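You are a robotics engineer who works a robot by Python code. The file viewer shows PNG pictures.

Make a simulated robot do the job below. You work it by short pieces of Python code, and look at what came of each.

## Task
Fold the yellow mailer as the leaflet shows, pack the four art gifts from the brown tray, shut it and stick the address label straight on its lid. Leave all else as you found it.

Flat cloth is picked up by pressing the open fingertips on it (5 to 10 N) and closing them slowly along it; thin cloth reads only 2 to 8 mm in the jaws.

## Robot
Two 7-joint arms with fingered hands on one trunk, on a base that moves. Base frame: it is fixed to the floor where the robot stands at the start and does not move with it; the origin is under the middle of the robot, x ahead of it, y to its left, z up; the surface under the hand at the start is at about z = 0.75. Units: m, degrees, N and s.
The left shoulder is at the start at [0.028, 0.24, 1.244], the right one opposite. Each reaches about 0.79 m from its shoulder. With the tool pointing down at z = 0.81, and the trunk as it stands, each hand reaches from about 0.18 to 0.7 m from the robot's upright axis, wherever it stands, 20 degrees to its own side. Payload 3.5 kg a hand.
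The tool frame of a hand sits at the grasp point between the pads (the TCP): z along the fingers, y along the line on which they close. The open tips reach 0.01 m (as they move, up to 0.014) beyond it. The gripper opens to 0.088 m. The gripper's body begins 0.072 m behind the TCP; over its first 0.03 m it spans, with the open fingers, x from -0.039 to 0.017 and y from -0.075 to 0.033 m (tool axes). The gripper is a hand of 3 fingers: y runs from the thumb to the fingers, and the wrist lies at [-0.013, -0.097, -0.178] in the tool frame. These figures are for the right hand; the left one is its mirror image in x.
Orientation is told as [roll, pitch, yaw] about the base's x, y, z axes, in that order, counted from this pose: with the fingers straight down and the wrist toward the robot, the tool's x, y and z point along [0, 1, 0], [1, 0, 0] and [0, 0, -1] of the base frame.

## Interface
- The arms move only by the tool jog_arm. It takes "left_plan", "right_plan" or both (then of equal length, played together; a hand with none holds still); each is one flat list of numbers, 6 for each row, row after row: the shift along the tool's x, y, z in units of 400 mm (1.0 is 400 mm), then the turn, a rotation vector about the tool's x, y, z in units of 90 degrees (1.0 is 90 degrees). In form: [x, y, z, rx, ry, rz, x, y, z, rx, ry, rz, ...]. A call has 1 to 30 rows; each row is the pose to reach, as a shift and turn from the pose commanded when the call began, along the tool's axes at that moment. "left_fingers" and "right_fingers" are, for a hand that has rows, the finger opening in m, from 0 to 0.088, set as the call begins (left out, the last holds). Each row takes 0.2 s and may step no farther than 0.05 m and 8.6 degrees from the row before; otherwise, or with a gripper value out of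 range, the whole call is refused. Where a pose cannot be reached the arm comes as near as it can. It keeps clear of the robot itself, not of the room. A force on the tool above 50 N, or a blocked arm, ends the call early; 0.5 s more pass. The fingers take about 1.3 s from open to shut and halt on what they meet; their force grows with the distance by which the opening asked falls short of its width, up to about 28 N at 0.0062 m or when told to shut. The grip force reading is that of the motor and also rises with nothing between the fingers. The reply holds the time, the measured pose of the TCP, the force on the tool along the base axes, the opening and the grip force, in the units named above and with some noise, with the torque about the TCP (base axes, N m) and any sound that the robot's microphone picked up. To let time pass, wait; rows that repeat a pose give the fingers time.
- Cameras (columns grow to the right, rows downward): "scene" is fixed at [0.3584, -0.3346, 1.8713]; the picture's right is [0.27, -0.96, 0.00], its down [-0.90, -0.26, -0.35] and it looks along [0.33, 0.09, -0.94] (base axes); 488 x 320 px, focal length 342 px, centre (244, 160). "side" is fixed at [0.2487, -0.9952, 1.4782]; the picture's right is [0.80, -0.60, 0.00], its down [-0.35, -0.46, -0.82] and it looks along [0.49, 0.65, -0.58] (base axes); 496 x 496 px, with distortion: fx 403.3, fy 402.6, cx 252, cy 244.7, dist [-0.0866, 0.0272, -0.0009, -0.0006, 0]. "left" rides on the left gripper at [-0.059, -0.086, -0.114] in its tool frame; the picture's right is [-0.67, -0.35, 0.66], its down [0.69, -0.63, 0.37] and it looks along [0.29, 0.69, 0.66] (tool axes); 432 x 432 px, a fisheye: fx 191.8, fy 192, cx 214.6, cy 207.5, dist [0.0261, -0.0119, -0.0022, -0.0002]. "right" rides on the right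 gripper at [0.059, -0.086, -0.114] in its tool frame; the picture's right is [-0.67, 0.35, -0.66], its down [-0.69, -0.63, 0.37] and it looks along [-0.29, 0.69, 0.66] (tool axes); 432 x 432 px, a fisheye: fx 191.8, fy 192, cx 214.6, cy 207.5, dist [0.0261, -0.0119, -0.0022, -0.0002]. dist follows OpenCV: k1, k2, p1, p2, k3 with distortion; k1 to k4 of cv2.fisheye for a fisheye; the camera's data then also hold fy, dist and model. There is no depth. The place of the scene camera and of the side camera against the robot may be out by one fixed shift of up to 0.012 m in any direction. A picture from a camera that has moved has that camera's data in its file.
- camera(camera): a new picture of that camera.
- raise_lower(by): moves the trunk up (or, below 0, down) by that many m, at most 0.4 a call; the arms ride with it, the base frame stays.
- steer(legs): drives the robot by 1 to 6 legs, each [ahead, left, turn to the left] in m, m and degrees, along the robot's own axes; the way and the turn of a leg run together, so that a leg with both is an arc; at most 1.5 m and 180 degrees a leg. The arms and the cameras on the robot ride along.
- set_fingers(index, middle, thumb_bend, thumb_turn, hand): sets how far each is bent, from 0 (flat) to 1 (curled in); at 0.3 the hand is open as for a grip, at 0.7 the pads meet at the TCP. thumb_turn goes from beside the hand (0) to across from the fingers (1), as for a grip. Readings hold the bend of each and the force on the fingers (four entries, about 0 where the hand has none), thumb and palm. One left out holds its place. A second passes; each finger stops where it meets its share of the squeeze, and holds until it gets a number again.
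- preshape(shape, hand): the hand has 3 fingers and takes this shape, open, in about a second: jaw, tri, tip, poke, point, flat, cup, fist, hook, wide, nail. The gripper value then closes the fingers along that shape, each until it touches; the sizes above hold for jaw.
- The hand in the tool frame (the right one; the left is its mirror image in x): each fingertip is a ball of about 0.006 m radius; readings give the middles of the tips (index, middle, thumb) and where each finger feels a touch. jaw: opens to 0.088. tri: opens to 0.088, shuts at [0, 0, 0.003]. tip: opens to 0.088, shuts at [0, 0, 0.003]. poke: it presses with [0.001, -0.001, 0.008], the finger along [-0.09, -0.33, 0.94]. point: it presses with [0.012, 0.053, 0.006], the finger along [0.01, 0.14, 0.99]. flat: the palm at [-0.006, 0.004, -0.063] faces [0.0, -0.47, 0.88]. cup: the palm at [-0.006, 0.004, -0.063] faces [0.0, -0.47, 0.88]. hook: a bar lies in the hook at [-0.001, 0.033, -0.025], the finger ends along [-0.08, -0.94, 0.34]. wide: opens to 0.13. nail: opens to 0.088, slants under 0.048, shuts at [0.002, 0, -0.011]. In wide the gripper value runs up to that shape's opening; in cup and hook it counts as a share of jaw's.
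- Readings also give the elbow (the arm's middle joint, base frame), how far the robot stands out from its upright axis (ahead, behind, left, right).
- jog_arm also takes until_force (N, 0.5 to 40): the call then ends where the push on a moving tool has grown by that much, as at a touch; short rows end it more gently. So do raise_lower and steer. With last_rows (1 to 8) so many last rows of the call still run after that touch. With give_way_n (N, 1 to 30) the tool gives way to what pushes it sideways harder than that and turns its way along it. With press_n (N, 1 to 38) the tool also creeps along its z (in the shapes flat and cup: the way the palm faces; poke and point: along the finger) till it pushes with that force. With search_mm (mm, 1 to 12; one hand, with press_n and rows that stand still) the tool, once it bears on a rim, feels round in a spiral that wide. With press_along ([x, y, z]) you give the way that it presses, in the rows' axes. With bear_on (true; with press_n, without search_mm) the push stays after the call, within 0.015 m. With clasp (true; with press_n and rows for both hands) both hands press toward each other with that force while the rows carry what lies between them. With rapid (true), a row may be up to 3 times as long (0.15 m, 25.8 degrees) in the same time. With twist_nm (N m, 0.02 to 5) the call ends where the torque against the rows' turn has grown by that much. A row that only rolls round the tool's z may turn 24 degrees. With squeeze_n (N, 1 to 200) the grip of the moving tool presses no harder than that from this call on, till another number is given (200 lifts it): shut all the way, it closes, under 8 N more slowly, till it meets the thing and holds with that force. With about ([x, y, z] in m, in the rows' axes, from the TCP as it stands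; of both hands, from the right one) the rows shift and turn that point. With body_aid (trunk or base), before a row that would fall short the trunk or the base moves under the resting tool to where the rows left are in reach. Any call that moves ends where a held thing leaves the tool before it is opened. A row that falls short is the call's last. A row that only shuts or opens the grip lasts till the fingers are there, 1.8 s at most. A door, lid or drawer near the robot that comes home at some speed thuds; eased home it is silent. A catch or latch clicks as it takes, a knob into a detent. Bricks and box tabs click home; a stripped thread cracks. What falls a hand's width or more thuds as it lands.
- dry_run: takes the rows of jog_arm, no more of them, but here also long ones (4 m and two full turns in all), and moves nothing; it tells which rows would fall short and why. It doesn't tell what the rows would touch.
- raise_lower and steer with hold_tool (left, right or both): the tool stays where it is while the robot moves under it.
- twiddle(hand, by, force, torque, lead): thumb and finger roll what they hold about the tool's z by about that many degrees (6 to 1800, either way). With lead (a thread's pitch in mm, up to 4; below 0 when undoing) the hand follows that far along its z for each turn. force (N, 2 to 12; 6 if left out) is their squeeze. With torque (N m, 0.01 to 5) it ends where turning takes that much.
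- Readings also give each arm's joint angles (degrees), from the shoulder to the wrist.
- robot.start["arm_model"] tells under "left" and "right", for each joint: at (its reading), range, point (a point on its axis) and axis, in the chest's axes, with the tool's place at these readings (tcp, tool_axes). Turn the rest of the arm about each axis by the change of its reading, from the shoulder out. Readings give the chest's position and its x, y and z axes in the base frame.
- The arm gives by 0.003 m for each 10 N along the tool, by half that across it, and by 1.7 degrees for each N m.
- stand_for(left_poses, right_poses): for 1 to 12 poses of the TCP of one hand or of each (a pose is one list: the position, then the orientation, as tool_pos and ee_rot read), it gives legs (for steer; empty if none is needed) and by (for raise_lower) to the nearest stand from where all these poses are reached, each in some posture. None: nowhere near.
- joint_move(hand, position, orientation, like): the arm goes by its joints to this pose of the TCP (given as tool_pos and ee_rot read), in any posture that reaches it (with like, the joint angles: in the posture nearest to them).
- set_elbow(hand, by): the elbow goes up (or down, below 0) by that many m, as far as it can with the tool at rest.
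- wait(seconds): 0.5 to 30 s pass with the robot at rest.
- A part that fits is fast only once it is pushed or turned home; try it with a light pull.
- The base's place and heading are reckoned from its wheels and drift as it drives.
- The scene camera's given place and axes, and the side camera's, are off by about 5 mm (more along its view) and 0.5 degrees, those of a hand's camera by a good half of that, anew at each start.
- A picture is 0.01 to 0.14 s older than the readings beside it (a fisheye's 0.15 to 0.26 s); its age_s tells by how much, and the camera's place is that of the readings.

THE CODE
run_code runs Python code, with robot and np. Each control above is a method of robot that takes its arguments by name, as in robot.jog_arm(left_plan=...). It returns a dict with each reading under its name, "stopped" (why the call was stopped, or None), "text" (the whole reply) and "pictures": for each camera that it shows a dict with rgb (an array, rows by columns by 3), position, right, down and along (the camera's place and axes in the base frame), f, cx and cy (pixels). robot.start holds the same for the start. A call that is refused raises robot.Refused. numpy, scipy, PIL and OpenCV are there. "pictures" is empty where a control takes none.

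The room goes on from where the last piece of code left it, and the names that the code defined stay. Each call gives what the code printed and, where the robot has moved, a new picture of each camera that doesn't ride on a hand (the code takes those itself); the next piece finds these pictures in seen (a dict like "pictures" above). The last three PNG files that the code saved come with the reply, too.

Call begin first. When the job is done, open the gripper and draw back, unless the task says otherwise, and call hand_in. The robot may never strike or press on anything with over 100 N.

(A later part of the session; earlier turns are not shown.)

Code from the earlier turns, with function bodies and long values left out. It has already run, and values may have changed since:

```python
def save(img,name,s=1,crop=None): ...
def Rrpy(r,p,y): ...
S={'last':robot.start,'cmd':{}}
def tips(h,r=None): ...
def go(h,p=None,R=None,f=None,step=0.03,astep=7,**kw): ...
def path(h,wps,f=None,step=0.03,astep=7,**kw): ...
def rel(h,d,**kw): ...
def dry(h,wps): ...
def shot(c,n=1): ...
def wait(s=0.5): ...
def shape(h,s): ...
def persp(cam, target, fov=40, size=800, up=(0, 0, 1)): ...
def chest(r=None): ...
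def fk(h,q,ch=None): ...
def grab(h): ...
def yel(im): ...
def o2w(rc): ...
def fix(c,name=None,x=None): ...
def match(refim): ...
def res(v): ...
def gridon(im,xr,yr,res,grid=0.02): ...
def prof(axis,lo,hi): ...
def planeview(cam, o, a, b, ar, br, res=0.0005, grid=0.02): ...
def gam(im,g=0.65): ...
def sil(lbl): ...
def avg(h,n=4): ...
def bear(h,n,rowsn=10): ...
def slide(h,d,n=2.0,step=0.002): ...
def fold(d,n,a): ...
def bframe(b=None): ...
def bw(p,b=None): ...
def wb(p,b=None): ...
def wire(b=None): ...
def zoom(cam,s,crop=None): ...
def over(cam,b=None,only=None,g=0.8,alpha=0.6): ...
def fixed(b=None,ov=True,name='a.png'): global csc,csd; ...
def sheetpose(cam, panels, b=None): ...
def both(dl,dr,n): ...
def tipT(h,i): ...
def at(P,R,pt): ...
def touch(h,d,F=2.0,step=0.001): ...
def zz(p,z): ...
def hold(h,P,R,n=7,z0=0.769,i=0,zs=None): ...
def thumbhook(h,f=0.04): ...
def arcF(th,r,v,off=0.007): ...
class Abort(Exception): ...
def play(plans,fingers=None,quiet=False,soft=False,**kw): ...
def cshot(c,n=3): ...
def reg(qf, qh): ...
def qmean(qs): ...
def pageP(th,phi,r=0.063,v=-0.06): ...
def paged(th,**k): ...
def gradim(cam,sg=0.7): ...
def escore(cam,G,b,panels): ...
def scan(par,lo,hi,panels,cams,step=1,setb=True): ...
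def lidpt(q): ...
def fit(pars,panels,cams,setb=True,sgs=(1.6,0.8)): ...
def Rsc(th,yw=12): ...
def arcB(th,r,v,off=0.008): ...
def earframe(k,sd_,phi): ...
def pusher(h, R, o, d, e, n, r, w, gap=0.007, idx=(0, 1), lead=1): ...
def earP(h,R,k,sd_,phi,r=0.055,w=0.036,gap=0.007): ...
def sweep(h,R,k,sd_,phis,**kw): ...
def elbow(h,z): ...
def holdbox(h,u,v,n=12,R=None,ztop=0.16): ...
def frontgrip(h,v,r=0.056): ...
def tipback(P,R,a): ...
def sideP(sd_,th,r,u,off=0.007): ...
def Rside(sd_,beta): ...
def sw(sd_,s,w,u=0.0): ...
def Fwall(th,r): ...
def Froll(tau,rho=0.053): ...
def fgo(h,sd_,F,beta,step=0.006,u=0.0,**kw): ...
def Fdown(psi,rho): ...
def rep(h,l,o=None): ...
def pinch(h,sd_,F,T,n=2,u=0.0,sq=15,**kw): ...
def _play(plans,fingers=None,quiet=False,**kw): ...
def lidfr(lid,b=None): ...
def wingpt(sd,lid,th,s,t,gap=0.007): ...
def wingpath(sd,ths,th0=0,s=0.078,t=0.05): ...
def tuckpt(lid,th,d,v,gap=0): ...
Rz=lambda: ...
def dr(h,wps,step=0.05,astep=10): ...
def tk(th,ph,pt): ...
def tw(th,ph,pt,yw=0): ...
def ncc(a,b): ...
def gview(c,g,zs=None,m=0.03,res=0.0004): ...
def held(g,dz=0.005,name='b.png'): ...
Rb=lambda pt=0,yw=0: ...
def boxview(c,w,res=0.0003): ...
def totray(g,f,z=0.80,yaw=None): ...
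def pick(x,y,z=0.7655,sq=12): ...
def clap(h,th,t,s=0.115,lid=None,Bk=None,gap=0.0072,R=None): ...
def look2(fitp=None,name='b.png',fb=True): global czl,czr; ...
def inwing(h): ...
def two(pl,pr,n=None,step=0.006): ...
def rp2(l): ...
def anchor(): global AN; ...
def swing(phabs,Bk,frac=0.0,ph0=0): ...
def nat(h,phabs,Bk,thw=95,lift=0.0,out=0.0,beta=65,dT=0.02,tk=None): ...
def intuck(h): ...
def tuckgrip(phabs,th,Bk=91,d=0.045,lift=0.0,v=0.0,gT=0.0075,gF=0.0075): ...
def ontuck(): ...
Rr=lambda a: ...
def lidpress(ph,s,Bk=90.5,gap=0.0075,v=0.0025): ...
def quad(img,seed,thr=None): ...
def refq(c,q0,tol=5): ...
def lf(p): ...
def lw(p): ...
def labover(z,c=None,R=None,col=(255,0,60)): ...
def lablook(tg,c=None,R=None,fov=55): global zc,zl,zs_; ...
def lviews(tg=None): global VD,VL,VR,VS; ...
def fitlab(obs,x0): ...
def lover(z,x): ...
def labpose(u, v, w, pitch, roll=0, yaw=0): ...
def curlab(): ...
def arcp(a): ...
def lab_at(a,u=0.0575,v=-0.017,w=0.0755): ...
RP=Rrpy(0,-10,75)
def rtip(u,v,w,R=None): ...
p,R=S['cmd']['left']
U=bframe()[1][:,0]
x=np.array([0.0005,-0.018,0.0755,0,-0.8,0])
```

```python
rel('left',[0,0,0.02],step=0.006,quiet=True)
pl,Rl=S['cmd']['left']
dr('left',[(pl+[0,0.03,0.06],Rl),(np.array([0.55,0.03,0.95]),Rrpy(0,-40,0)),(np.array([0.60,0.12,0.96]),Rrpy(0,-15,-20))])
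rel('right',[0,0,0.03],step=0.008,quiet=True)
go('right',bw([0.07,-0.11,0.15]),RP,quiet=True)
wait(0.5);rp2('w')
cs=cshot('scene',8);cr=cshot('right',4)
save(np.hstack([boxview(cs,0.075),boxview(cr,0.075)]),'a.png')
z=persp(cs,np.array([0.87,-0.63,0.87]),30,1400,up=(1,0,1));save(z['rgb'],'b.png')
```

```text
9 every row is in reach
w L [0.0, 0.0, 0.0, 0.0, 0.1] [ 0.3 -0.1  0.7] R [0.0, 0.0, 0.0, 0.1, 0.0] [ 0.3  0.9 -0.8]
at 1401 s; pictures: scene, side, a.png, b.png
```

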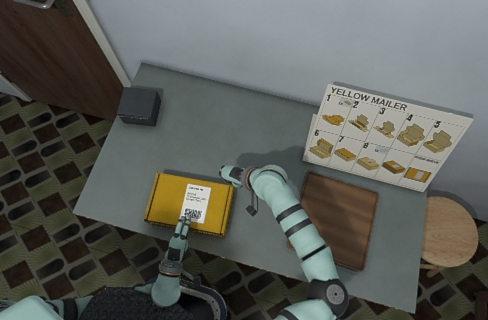

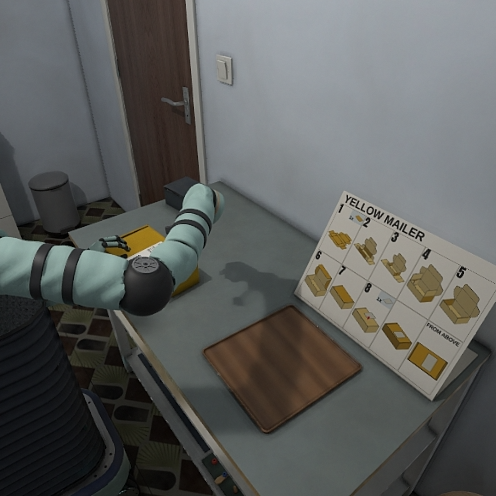

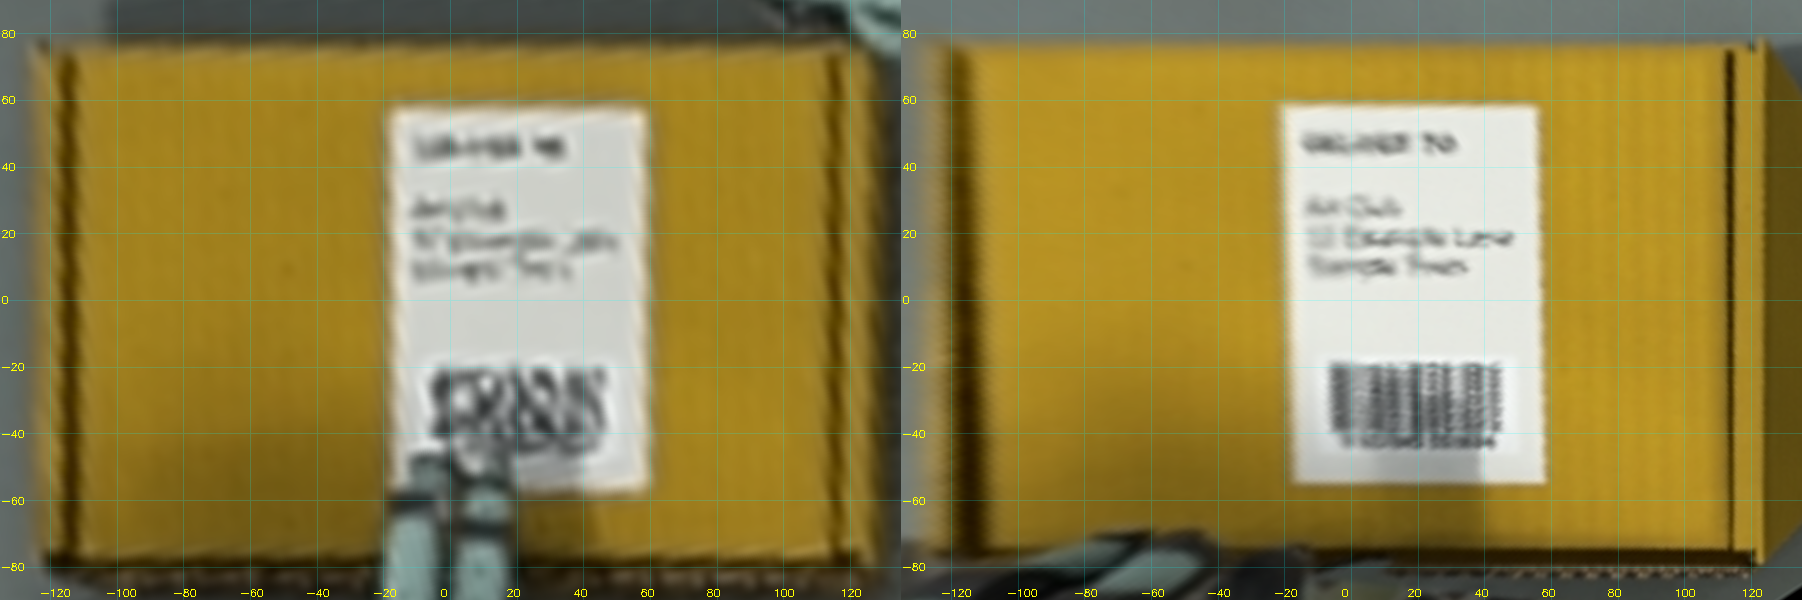

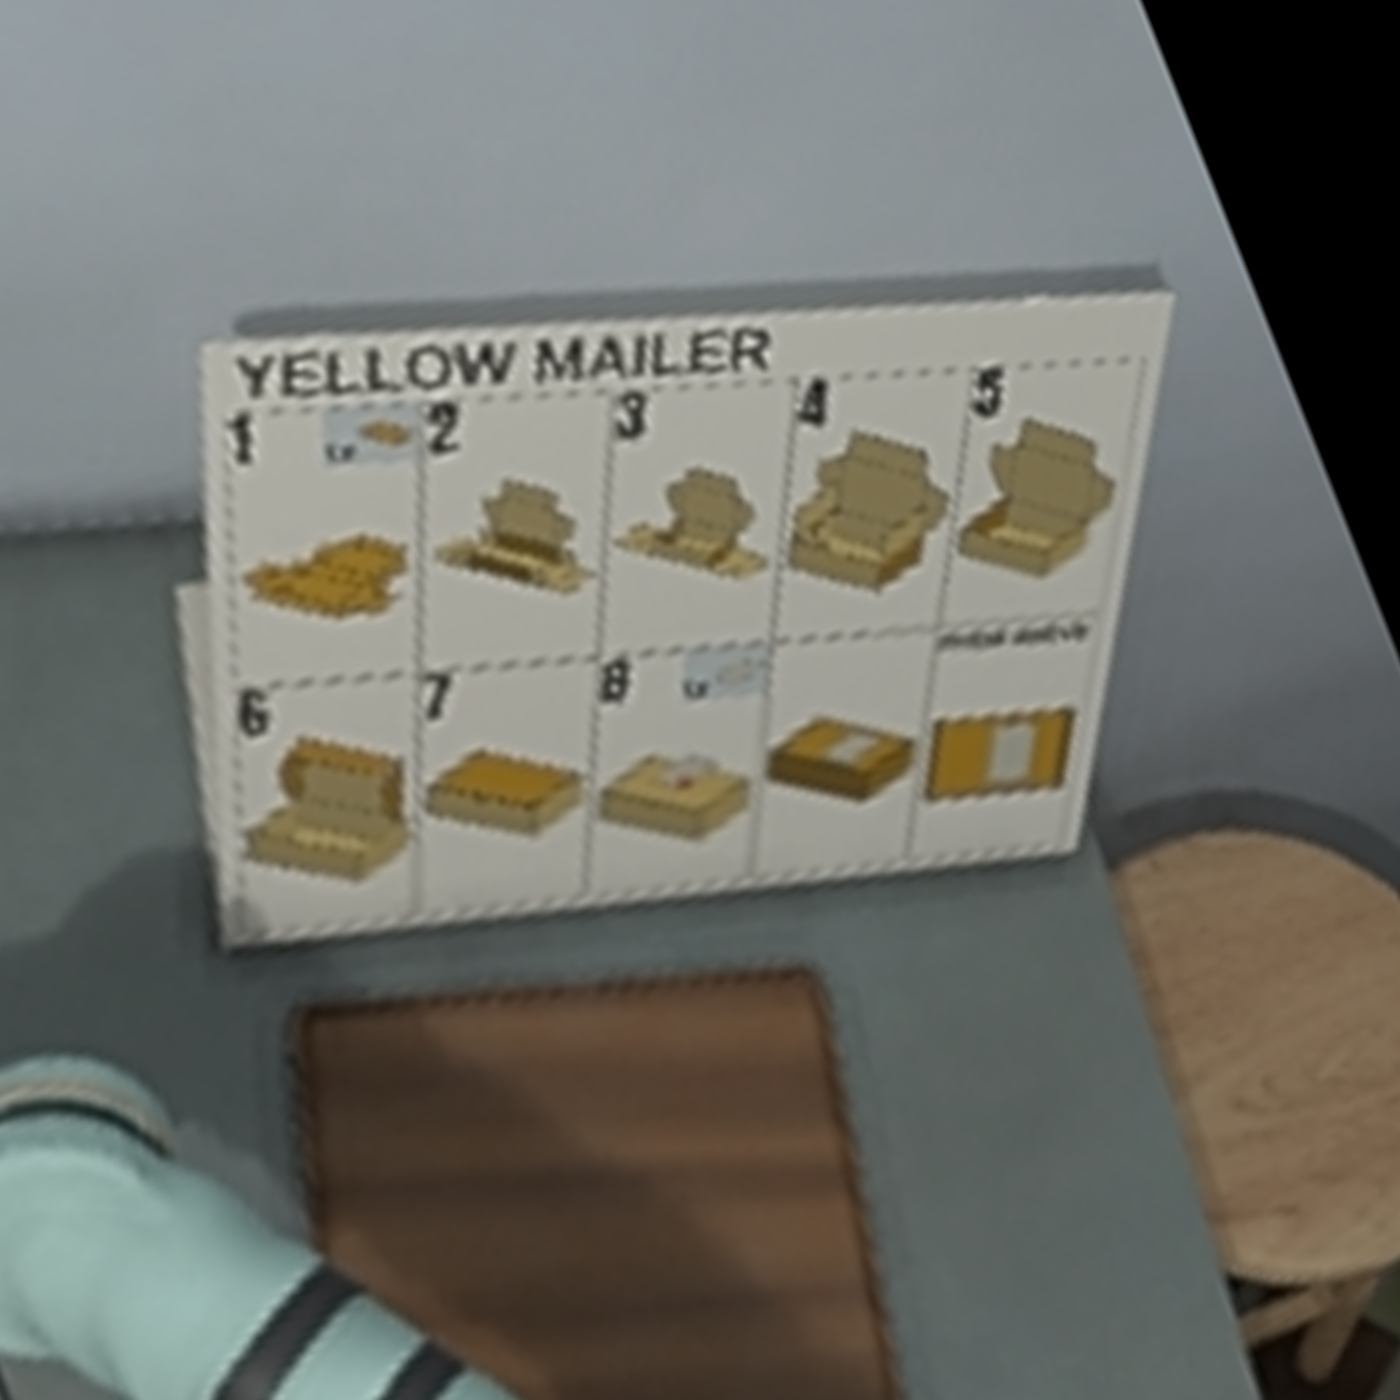

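```python
pl,Rl=S['cmd']['left']
path('left',[(pl+[0,0.03,0.06],Rl),(np.array([0.55,0.03,0.95]),Rrpy(0,-40,0)),(np.array([0.60,0.12,0.96]),Rrpy(0,-15,-20))],quiet=True)
def dab(u,v,F=6.0,hold=1.0,wmin=0.070):
    path('right',[rtip(u,v,0.092),rtip(u,v,0.085)],step=0.012,quiet=True)
    log=[]
    for k in range(20):
        ff=S['last']['right_finger forces'][0]
        if ff>=F-0.3: break
        if wb(tips('right'))[0,2]<wmin: print('too deep');break
        d=0.0015 if ff<0.4 else min(0.0015,max(0.0005,(F-ff)*0.0006))
        rel('right',[0,0,-d],step=0.002,quiet=True)
        log.append((round(float(wb(tips('right'))[0,2]),4),S['last']['right_finger forces'][0]))
        if S['last'].get('heard'): print('heard',S['last']['heard'])
    wait(hold);print((u,v),log,'| held',S['last']['right_finger forces'][0],S['last']['right_mean force'],np.round(wb(tips('right'))[0],4),S['last'].get('heard') or '')
    p,R=S['cmd']['right'];go('right',np.array([p[0],p[1],rtip(u,v,0.092)[0][2]]),R,step=0.004,quiet=True)
go('right',*rtip(0.001,-0.019,0.115),quiet=True)
dab(0.001,-0.019,6.0,1.5)
lviews(bw([0,-0.018,0.08]))
save(np.hstack([lover(VL,x),lover(VR,x)]),'a.png')
```

```text
(0.001, -0.019) [(0.084, 0.0), (0.0828, 0.1), (0.0816, 0.0), (0.0817, 1.1), (0.0802, 4.1), (0.0797, 7.2)] | held 7.0 [-1.24, -2.39, 7.45] [ 0.0012 -0.0187  0.0786]
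at 1413 s; pictures: scene, side, a.png
```

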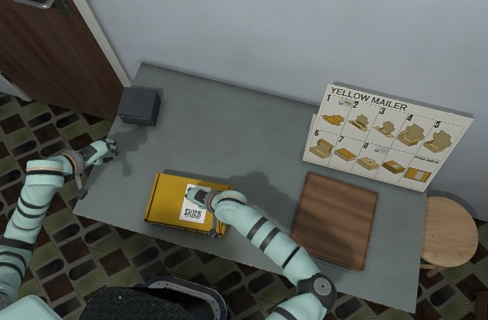

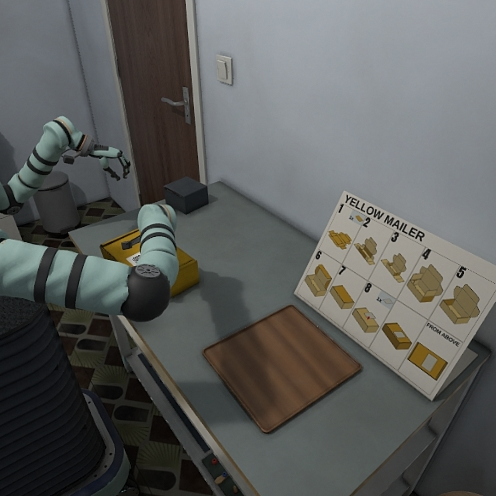

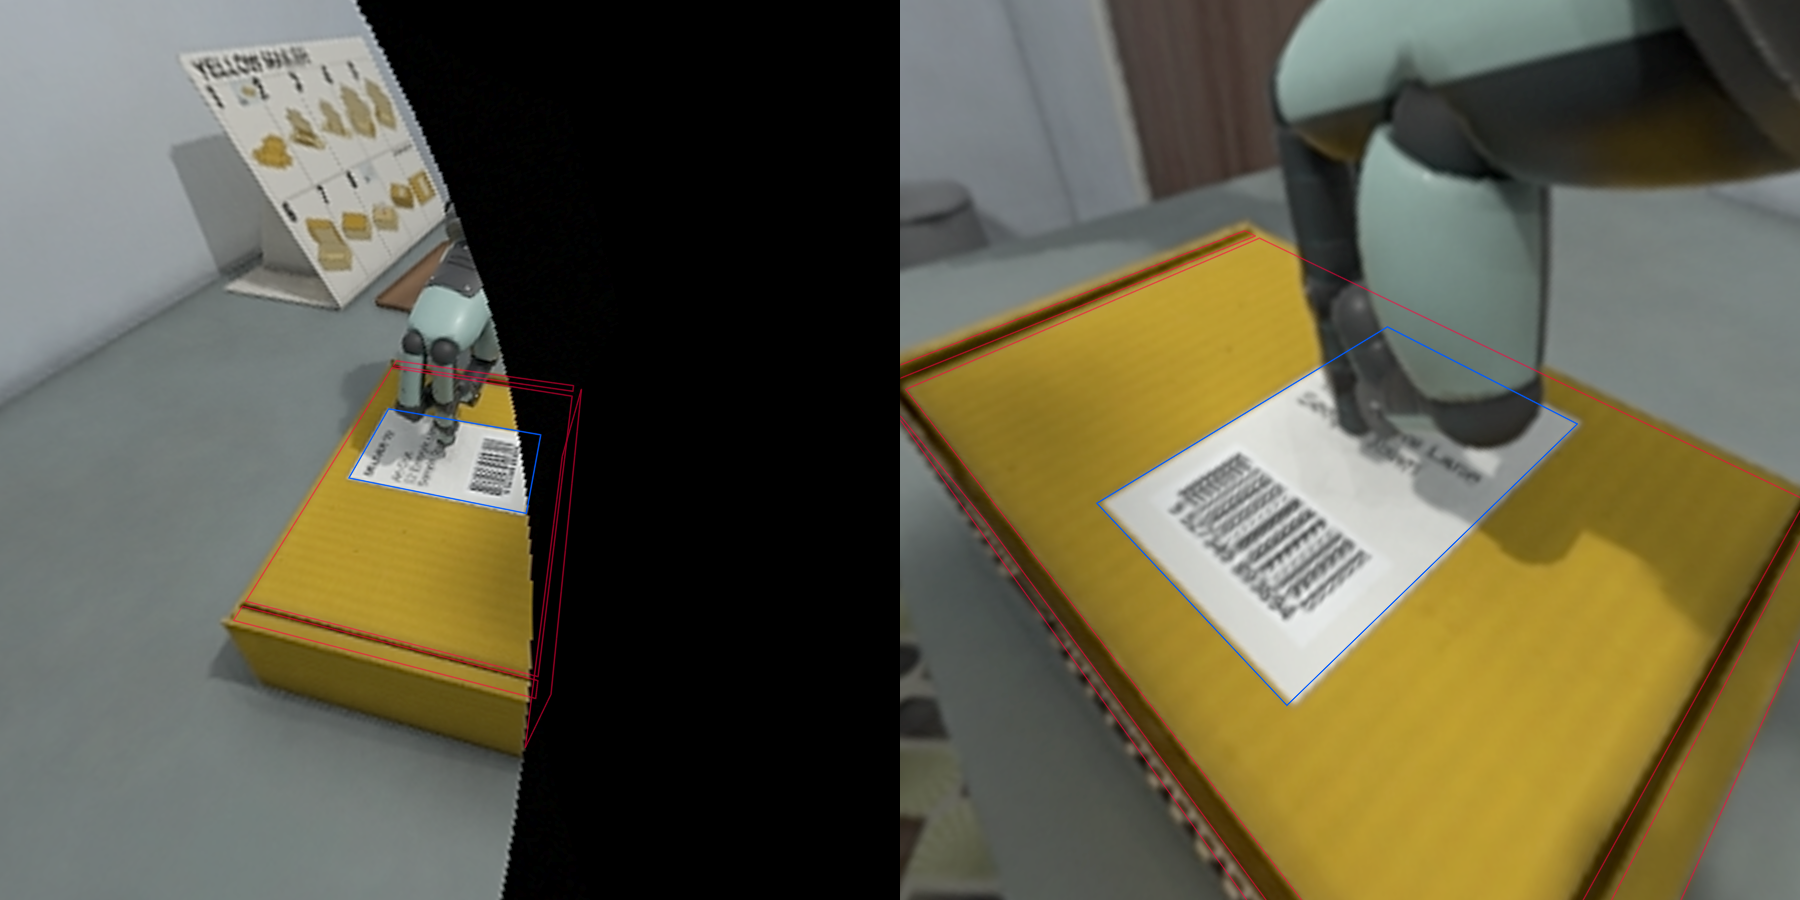

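```python
def dab(u,v,F=6.0,hold=0.8,wmin=0.072):
    path('right',[rtip(u,v,0.091),rtip(u,v,0.0835)],step=0.012,quiet=True)
    log=[]
    for k in range(20):
        ff=S['last']['right_finger forces'][0]
        if ff>=F-0.5: break
        if wb(tips('right'))[0,2]<wmin: print('too deep');break
        d=0.0013 if ff<0.4 else min(0.0013,max(0.0004,(F-ff)*0.0004))
        rel('right',[0,0,-d],step=0.002,quiet=True)
        log.append(S['last']['right_finger forces'][0])
        if S['last'].get('heard'): print('heard',S['last']['heard'])
    wait(hold);print((u,v),log,'| held',S['last']['right_finger forces'][0],S['last']['right_mean force'],np.round(wb(tips('right'))[0],4),S['last'].get('heard') or '')
    p,R=S['cmd']['right'];go('right',np.array([p[0],p[1],rtip(u,v,0.091)[0][2]]),R,step=0.004,quiet=True)
vc=-0.019
for u,dv in [(0.024,0),(0.047,0),(0.047,0.027),(0.024,0.027),(0.001,0.027),(0.001,-0.027),(0.024,-0.027),(0.047,-0.027)]:
    dab(u,round(vc+dv,4))
cs=cshot('scene',6);cr=cshot('right',4)
save(np.hstack([boxview(cs,0.075),boxview(cr,0.075)]),'a.png')
```

```text
(0.024, -0.019) [0.0, 0.1, 4.2, 4.5, 5.2, 5.7] | held 6.6 [0.56, 0.25, 5.73] [ 0.0244 -0.0192  0.0821] 
(0.047, -0.019) [1.3, 6.2] | held 6.3 [0.95, -0.69, 6.11] [ 0.0473 -0.0191  0.0827] 
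(0.047, 0.008) [0.0, 2.0, 3.3, 7.9] | held 7.6 [-0.01, 1.13, 7.57] [0.0472 0.0081 0.0819] 
(0.024, 0.008) [0.9, 4.0, 5.3, 5.9] | held 7.2 [-0.2, 0.98, 5.88] [0.0241 0.0094 0.0814] 
(0.001, 0.008) [0.0, 0.1, 3.7, 4.3, 5.4, 6.2] | held 6.1 [-0.15, -1.05, 5.91] [0.0011 0.0078 0.0793] 
(0.001, -0.046) [0.0, 1.6, 6.5] | held 6.8 [-0.25, -0.53, 6.61] [ 0.0002 -0.0465  0.0796] 
(0.024, -0.046) [0.1, 3.4, 3.3, 6.0] | held 4.2 [-0.04, 0.84, 4.75] [ 0.0234 -0.0452  0.0829] 
(0.047, -0.046) [0.8, 4.8, 5.9] | held 5.8 [0.23, -0.15, 5.58] [ 0.0455 -0.0456  0.0806]
at 1453 s; pictures: scene, side, a.png
```

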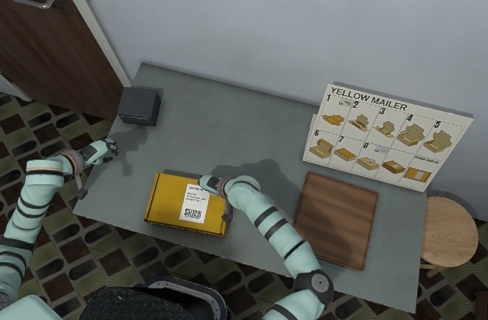

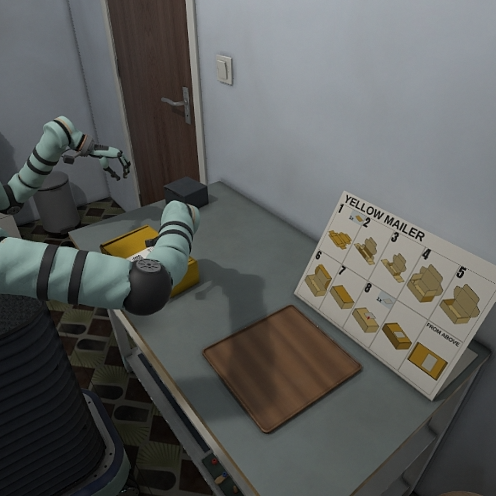

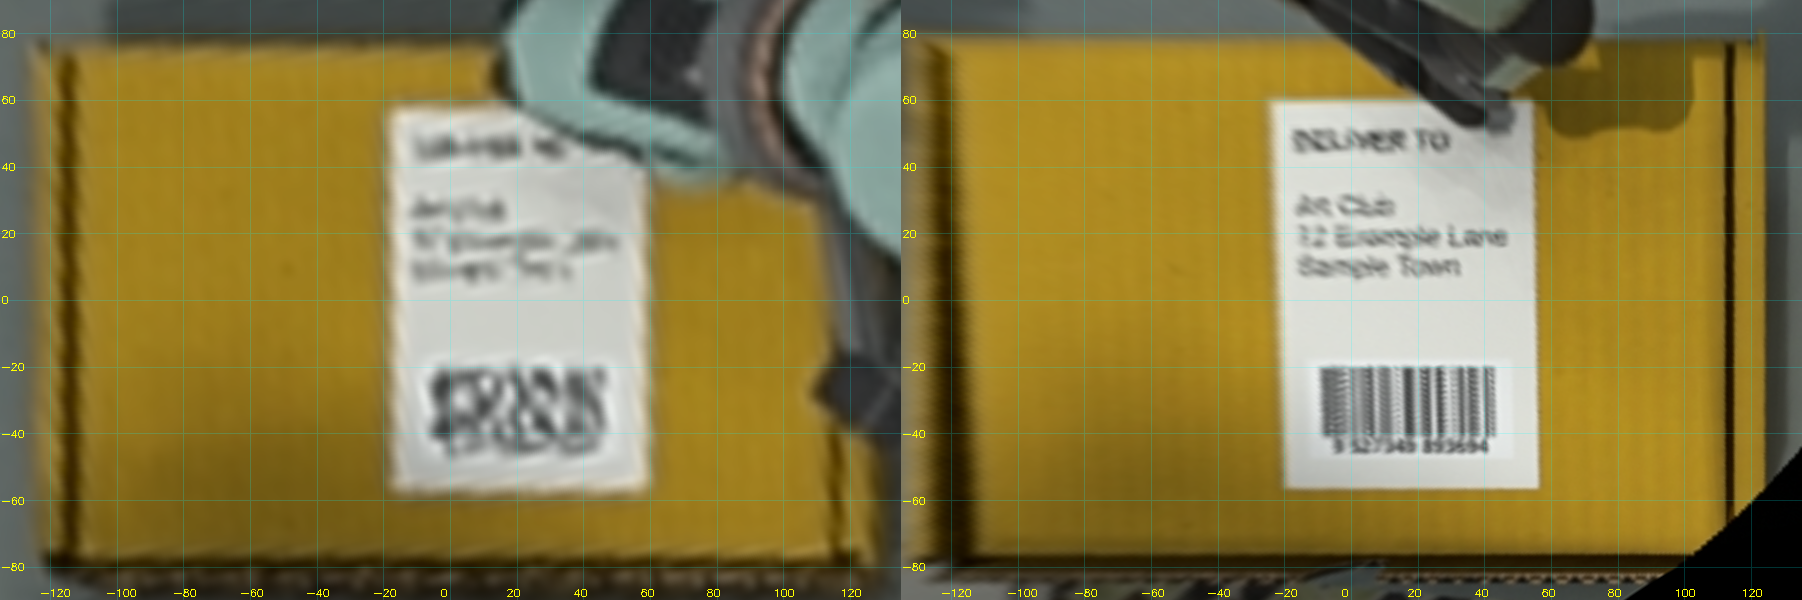

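```python
for u,dv in [(-0.022,0),(-0.022,0.027),(-0.022,-0.027),(-0.045,-0.027),(-0.045,0),(-0.045,0.027)]:
    dab(u,round(vc+dv,4),F=5.5,wmin=0.071)
go('right',bw([0.0,-0.06,0.13]),RP,quiet=True);go('right',bw([0.07,-0.11,0.15]),RP,quiet=True)
cs=cshot('scene',6);cr=cshot('right',4)
save(np.hstack([boxview(cs,0.075),boxview(cr,0.075)]),'a.png')
lviews(bw([0,-0.018,0.07]));save(np.hstack([VL['rgb'],VR['rgb']]),'b.png')
```

```text
(-0.022, -0.019) [0.1, 0.0, 2.8, 3.9, 6.2] | held 5.9 [0.36, -0.01, 6.14] [-0.0188 -0.0172  0.0793] 
(-0.022, 0.008) [0.0, 0.2, 3.3, 3.7, 6.1] | held 5.7 [0.63, -0.27, 5.92] [-0.0225  0.0075  0.0792] 
(-0.022, -0.046) [0.0, 0.1, 1.9, 5.8] | held 5.1 [1.24, 0.47, 6.04] [-0.0237 -0.0455  0.0791] 
(-0.045, -0.046) [0.1, 0.0, 1.8, 4.9, 6.8] | held 6.4 [-1.03, -0.93, 6.58] [-0.0453 -0.0465  0.0787] 
(-0.045, -0.019) [0.0, 0.1, 0.0, 1.2, 2.3, 6.0] | held 5.7 [0.83, 0.43, 5.81] [-0.0437 -0.018   0.0772] 
(-0.045, 0.008) [0.0, 0.1, 0.3, 2.2, 5.4] | held 5.4 [0.35, 1.52, 5.64] [-0.0451  0.0081  0.0795]
at 1490 s; pictures: scene, side, a.png, b.png
```

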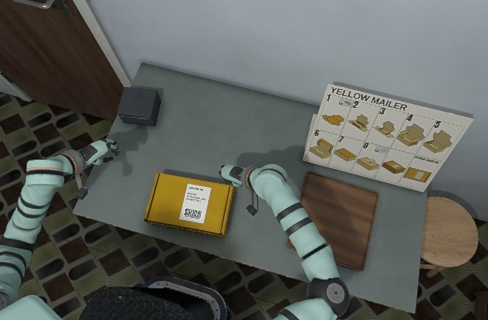

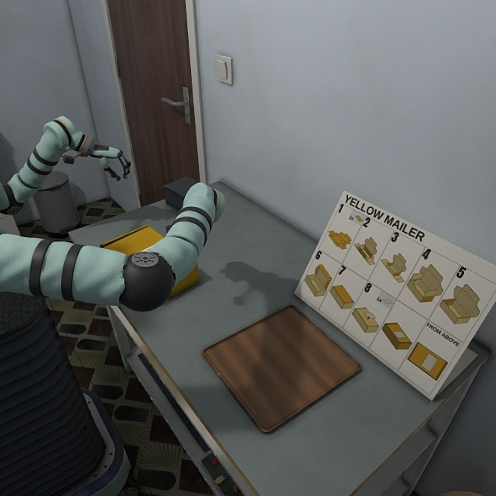

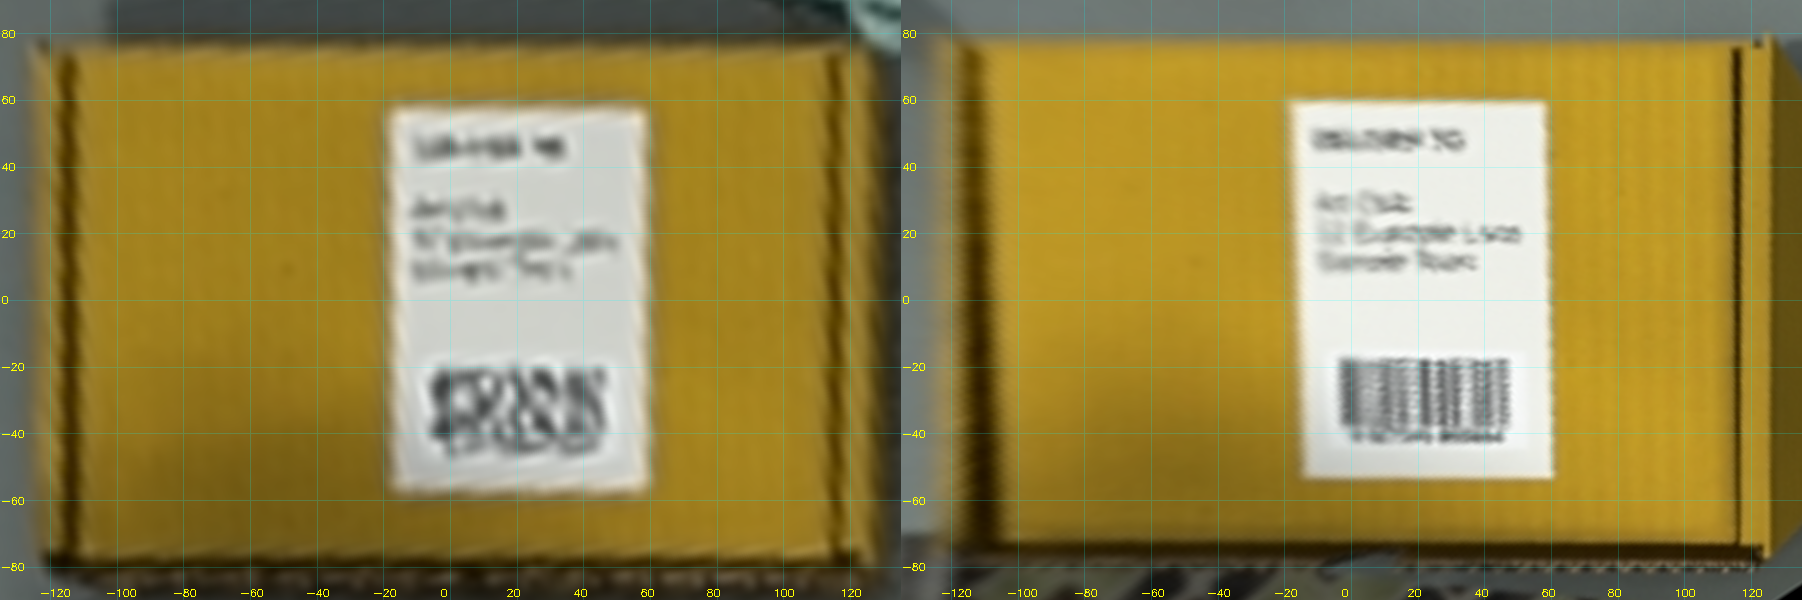

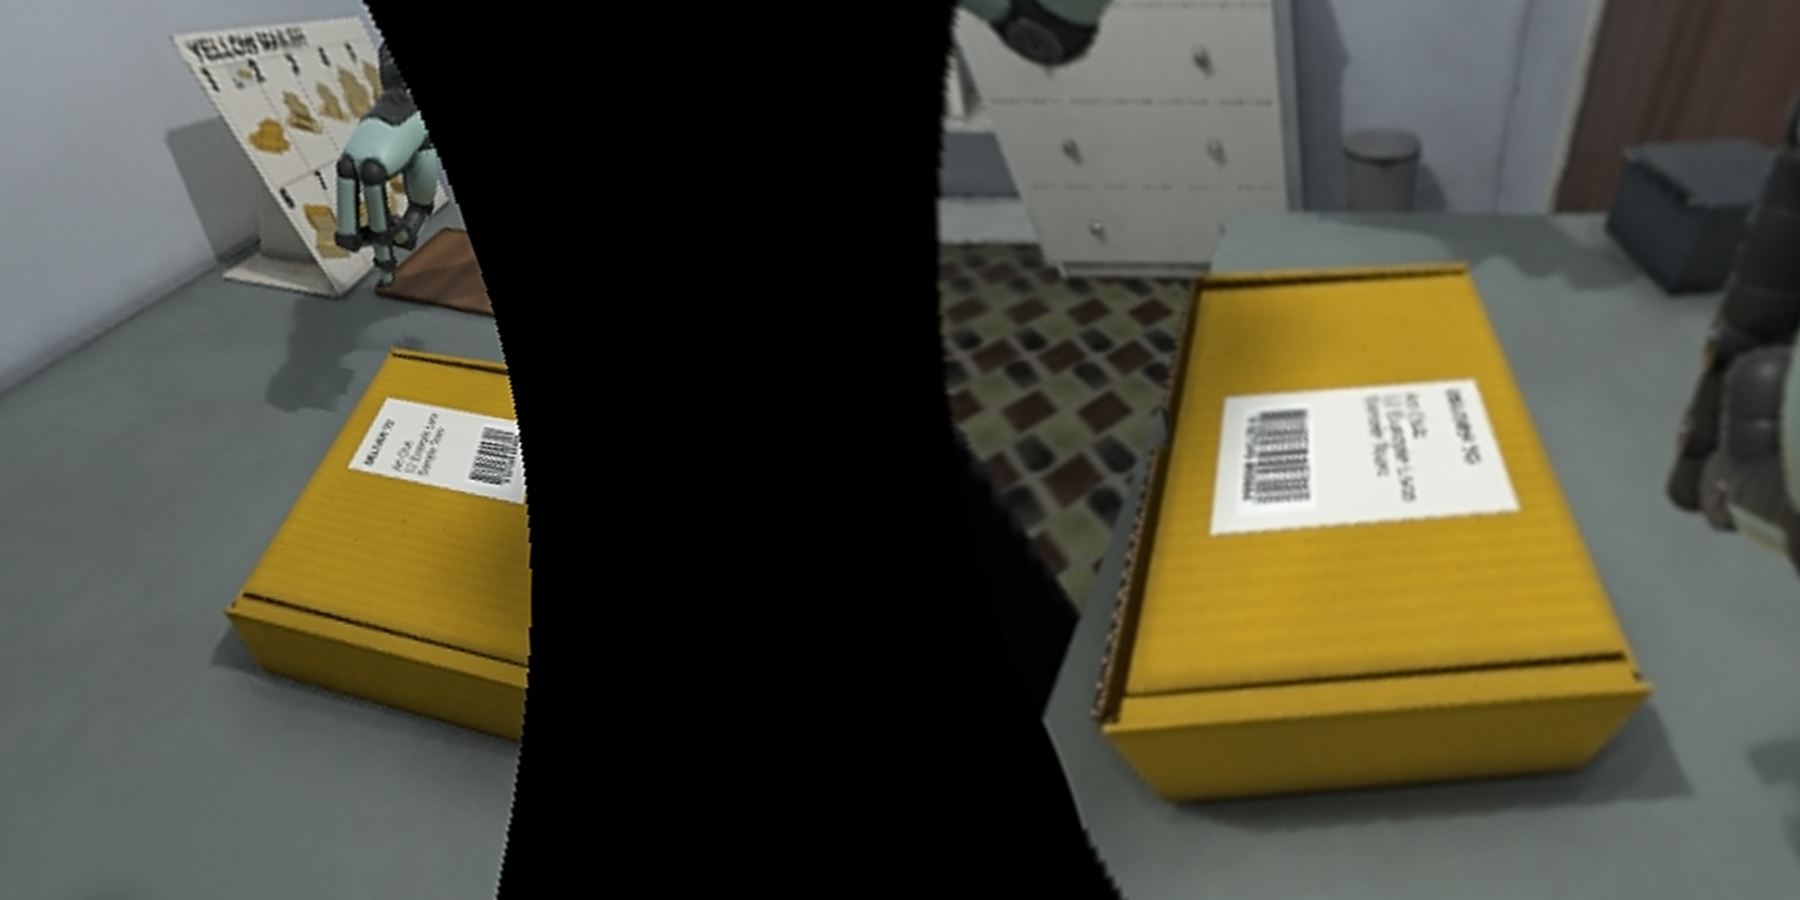

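```python
path('right',[(bw([0.0,-0.06,0.13]),RP),rtip(-0.005,-0.022,0.10),rtip(-0.005,-0.022,0.0835)],step=0.015,quiet=True)
for k in range(10):
    if S['last']['right_finger forces'][0]>0.5: break
    rel('right',[0,0,-0.0005],step=0.001,quiet=True);print(S['last']['right_finger forces'][0],end=' ')
wait(0.5);rp2('\ncontact');print(wb(tips('right'))[0])
L0=cshot('left',6);S0=cshot('scene',8)
V=bframe()[1][:,1]
for k in range(5):
    rel('right',V*0.0012,step=0.0012,quiet=True);rp2('rub');print(np.round(wb(tips('right'))[0],4))
wait(0.5)
L1=cshot('left',6);S1=cshot('scene',8)
a=persp(L0,bw([0.02,0.03,0.07]),55,600)['rgb'];b=persp(L1,bw([0.02,0.03,0.07]),55,600)['rgb']
d=np.clip(128+2*(b.astype(int)-a),0,255).astype(np.uint8)
a2=persp(S0,bw([0,0,0.07]),18,600,up=(1,0,0))['rgb'];b2=persp(S1,bw([0,0,0.07]),18,600,up=(1,0,0))['rgb']
d2=np.clip(128+2*(b2.astype(int)-a2),0,255).astype(np.uint8)
save(np.vstack([np.hstack([a,b,d]),np.hstack([a2,b2,d2])]),'a.png')
rel('right',[0,0,0.015],step=0.005,quiet=True)
```

```text
0.0 0.0 0.0 0.0 0.1 0.9 
contact L [0.0, 0.1, 0.0, 0.2, 0.1] [ 0.  -0.6 -0.7] R [0.2, 0.0, 0.1, 0.1, 0.1] [ 0.5 -0.5 -1.2] 
[-0.00464928 -0.02227355  0.08086011]
rub L [0.0, 0.0, 0.0, 0.0, 0.0] [ 0.3 -0.3  0. ] R [0.3, 0.0, 0.0, 0.0, 0.1] [ 0.4 -0.   0.8] 
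[-0.0047 -0.0214  0.0815]
rub L [0.0, 0.0, 0.1, 0.0, 0.0] [-0.2 -0.1  0.3] R [0.5, 0.0, 0.0, 0.0, 0.1] [-0.1 -0.4  0.5] 
[-0.0051 -0.0202  0.0818]
rub L [0.0, 0.1, 0.1, 0.0, 0.0] [0.4 0.4 0.4] R [0.0, 0.0, 0.0, 0.1, 0.1] [-0.8  0.3  0.3] 
[-0.0024 -0.0174  0.0799]
rub L [0.0, 0.0, 0.1, 0.1, 0.0] [ 0.4 -0.  -0.5] R [1.5, 0.0, 0.0, 0.0, 0.0] [0.6 0.8 1.5] 
[-0.0041 -0.0175  0.0801]
rub L [0.0, 0.0, 0.0, 0.0, 0.0] [0.  0.1 0.6] R [1.6, 0.1, 0.1, 0.0, 0.0] [-0.6 -0.3  1.5] 
[-0.0054 -0.0158  0.0798]
at 1501 s; pictures: scene, side, a.png
```

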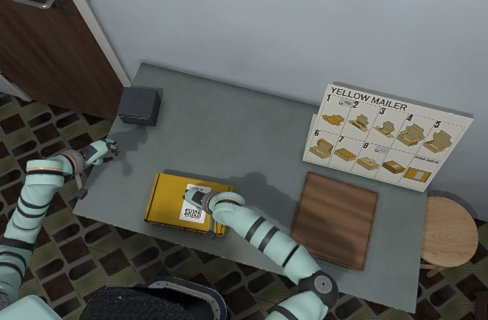

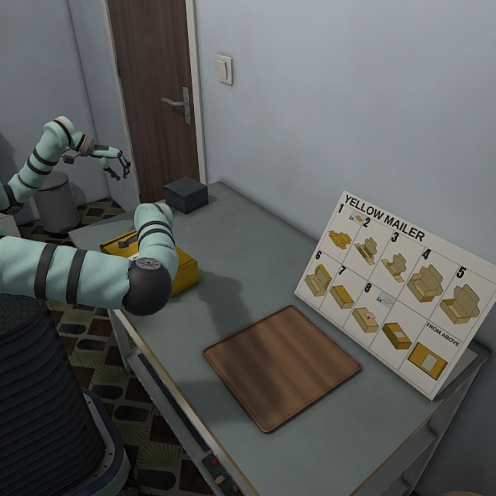

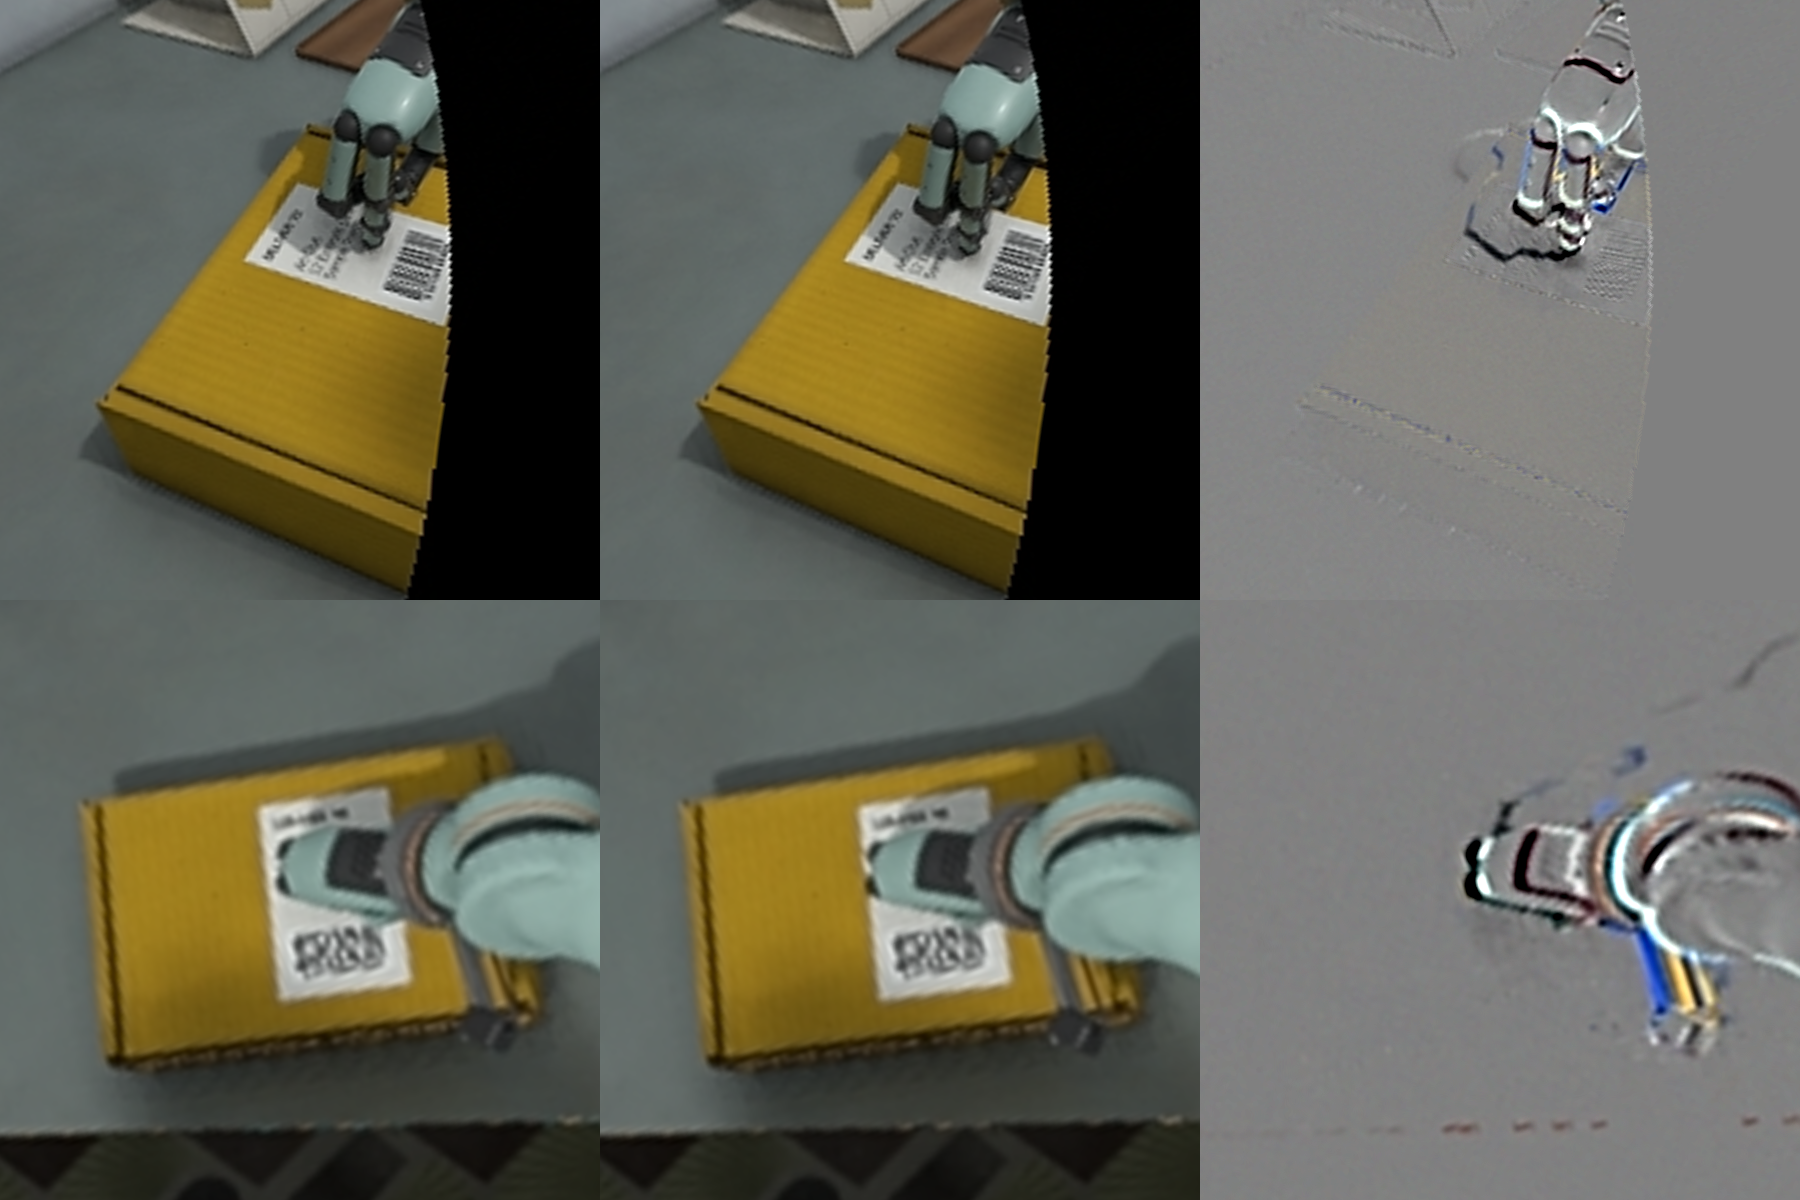

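```python
go('right',*rtip(-0.005,-0.022,0.0825),step=0.005,quiet=True)
for k in range(12):
    if S['last']['right_finger forces'][0]>2.0: break
    rel('right',[0,0,-0.0005],step=0.001,quiet=True);print(S['last']['right_finger forces'][0],end=' ')
wait(0.5);rp2('\ncontact');print(wb(tips('right'))[0])
L0=cshot('left',6);S0=cshot('scene',8)
for k in range(4):
    rel('right',V*0.002,step=0.001,quiet=True);rp2('rub');print(np.round(wb(tips('right'))[0],4))
wait(0.5);print(S['last']['right_mean force'])
L1=cshot('left',6);S1=cshot('scene',8)
a=persp(L0,bw([0.02,0.03,0.07]),55,600)['rgb'];b=persp(L1,bw([0.02,0.03,0.07]),55,600)['rgb']
d=np.clip(128+2*(b.astype(int)-a),0,255).astype(np.uint8)
a2=persp(S0,bw([0,0,0.07]),18,600,up=(1,0,0))['rgb'];b2=persp(S1,bw([0,0,0.07]),18,600,up=(1,0,0))['rgb']
d2=np.clip(128+2*(b2.astype(int)-a2),0,255).astype(np.uint8)
save(np.vstack([np.hstack([a,b,d]),np.hstack([a2,b2,d2])]),'a.png')
rel('right',[0,0,0.015],step=0.005,quiet=True)
path('right',[(bw([0.0,-0.06,0.13]),RP),(bw([0.07,-0.11,0.15]),RP)],quiet=True)
cs2=cshot('scene',8);cr=cshot('right',4)
save(np.vstack([np.hstack([boxview(cs,0.075),boxview(cs2,0.075)]),np.hstack([boxview(cr,0.075),np.clip(128+2*(boxview(cs2,0.075).astype(int)-boxview(cs,0.075)),0,255).astype(np.uint8)])]),'b.png')
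```

```text
0.1 0.0 0.1 0.4 1.1 2.9 
contact L [0.1, 0.1, 0.0, 0.0, 0.1] [0.3 0.5 0.1] R [2.7, 0.0, 0.0, 0.0, 0.0] [-0.2 -1.   2.3] 
[-0.00537113 -0.02239741  0.07984893]
rub L [0.1, 0.1, 0.1, 0.0, 0.0] [-0.8  0.2 -0.4] R [2.6, 0.1, 0.1, 0.1, 0.0] [-0.  -1.3  3. ] 
[-0.006  -0.0201  0.0815]
rub L [0.1, 0.0, 0.0, 0.1, 0.0] [ 0.1  0.2 -0.7] R [0.2, 0.0, 0.0, 0.0, 0.1] [ 0.  -0.6  0. ] 
[-0.0088 -0.0224  0.0817]
rub L [0.0, 0.0, 0.0, 0.1, 0.1] [-0.4 -0.1 -0.1] R [1.7, 0.0, 0.0, 0.0, 0.0] [ 0.7 -0.3  1.5] 
[-0.0047 -0.0175  0.0811]
rub L [0.1, 0.0, 0.0, 0.0, 0.0] [ 0.9  0.2 -0.1] R [4.3, 0.0, 0.0, 0.0, 0.0] [-0.  -2.3  4.8] 
[-0.0042 -0.014   0.0798]
[0.29, -1.01, 3.97]
at 1511 s; pictures: scene, side, a.png, b.png
```

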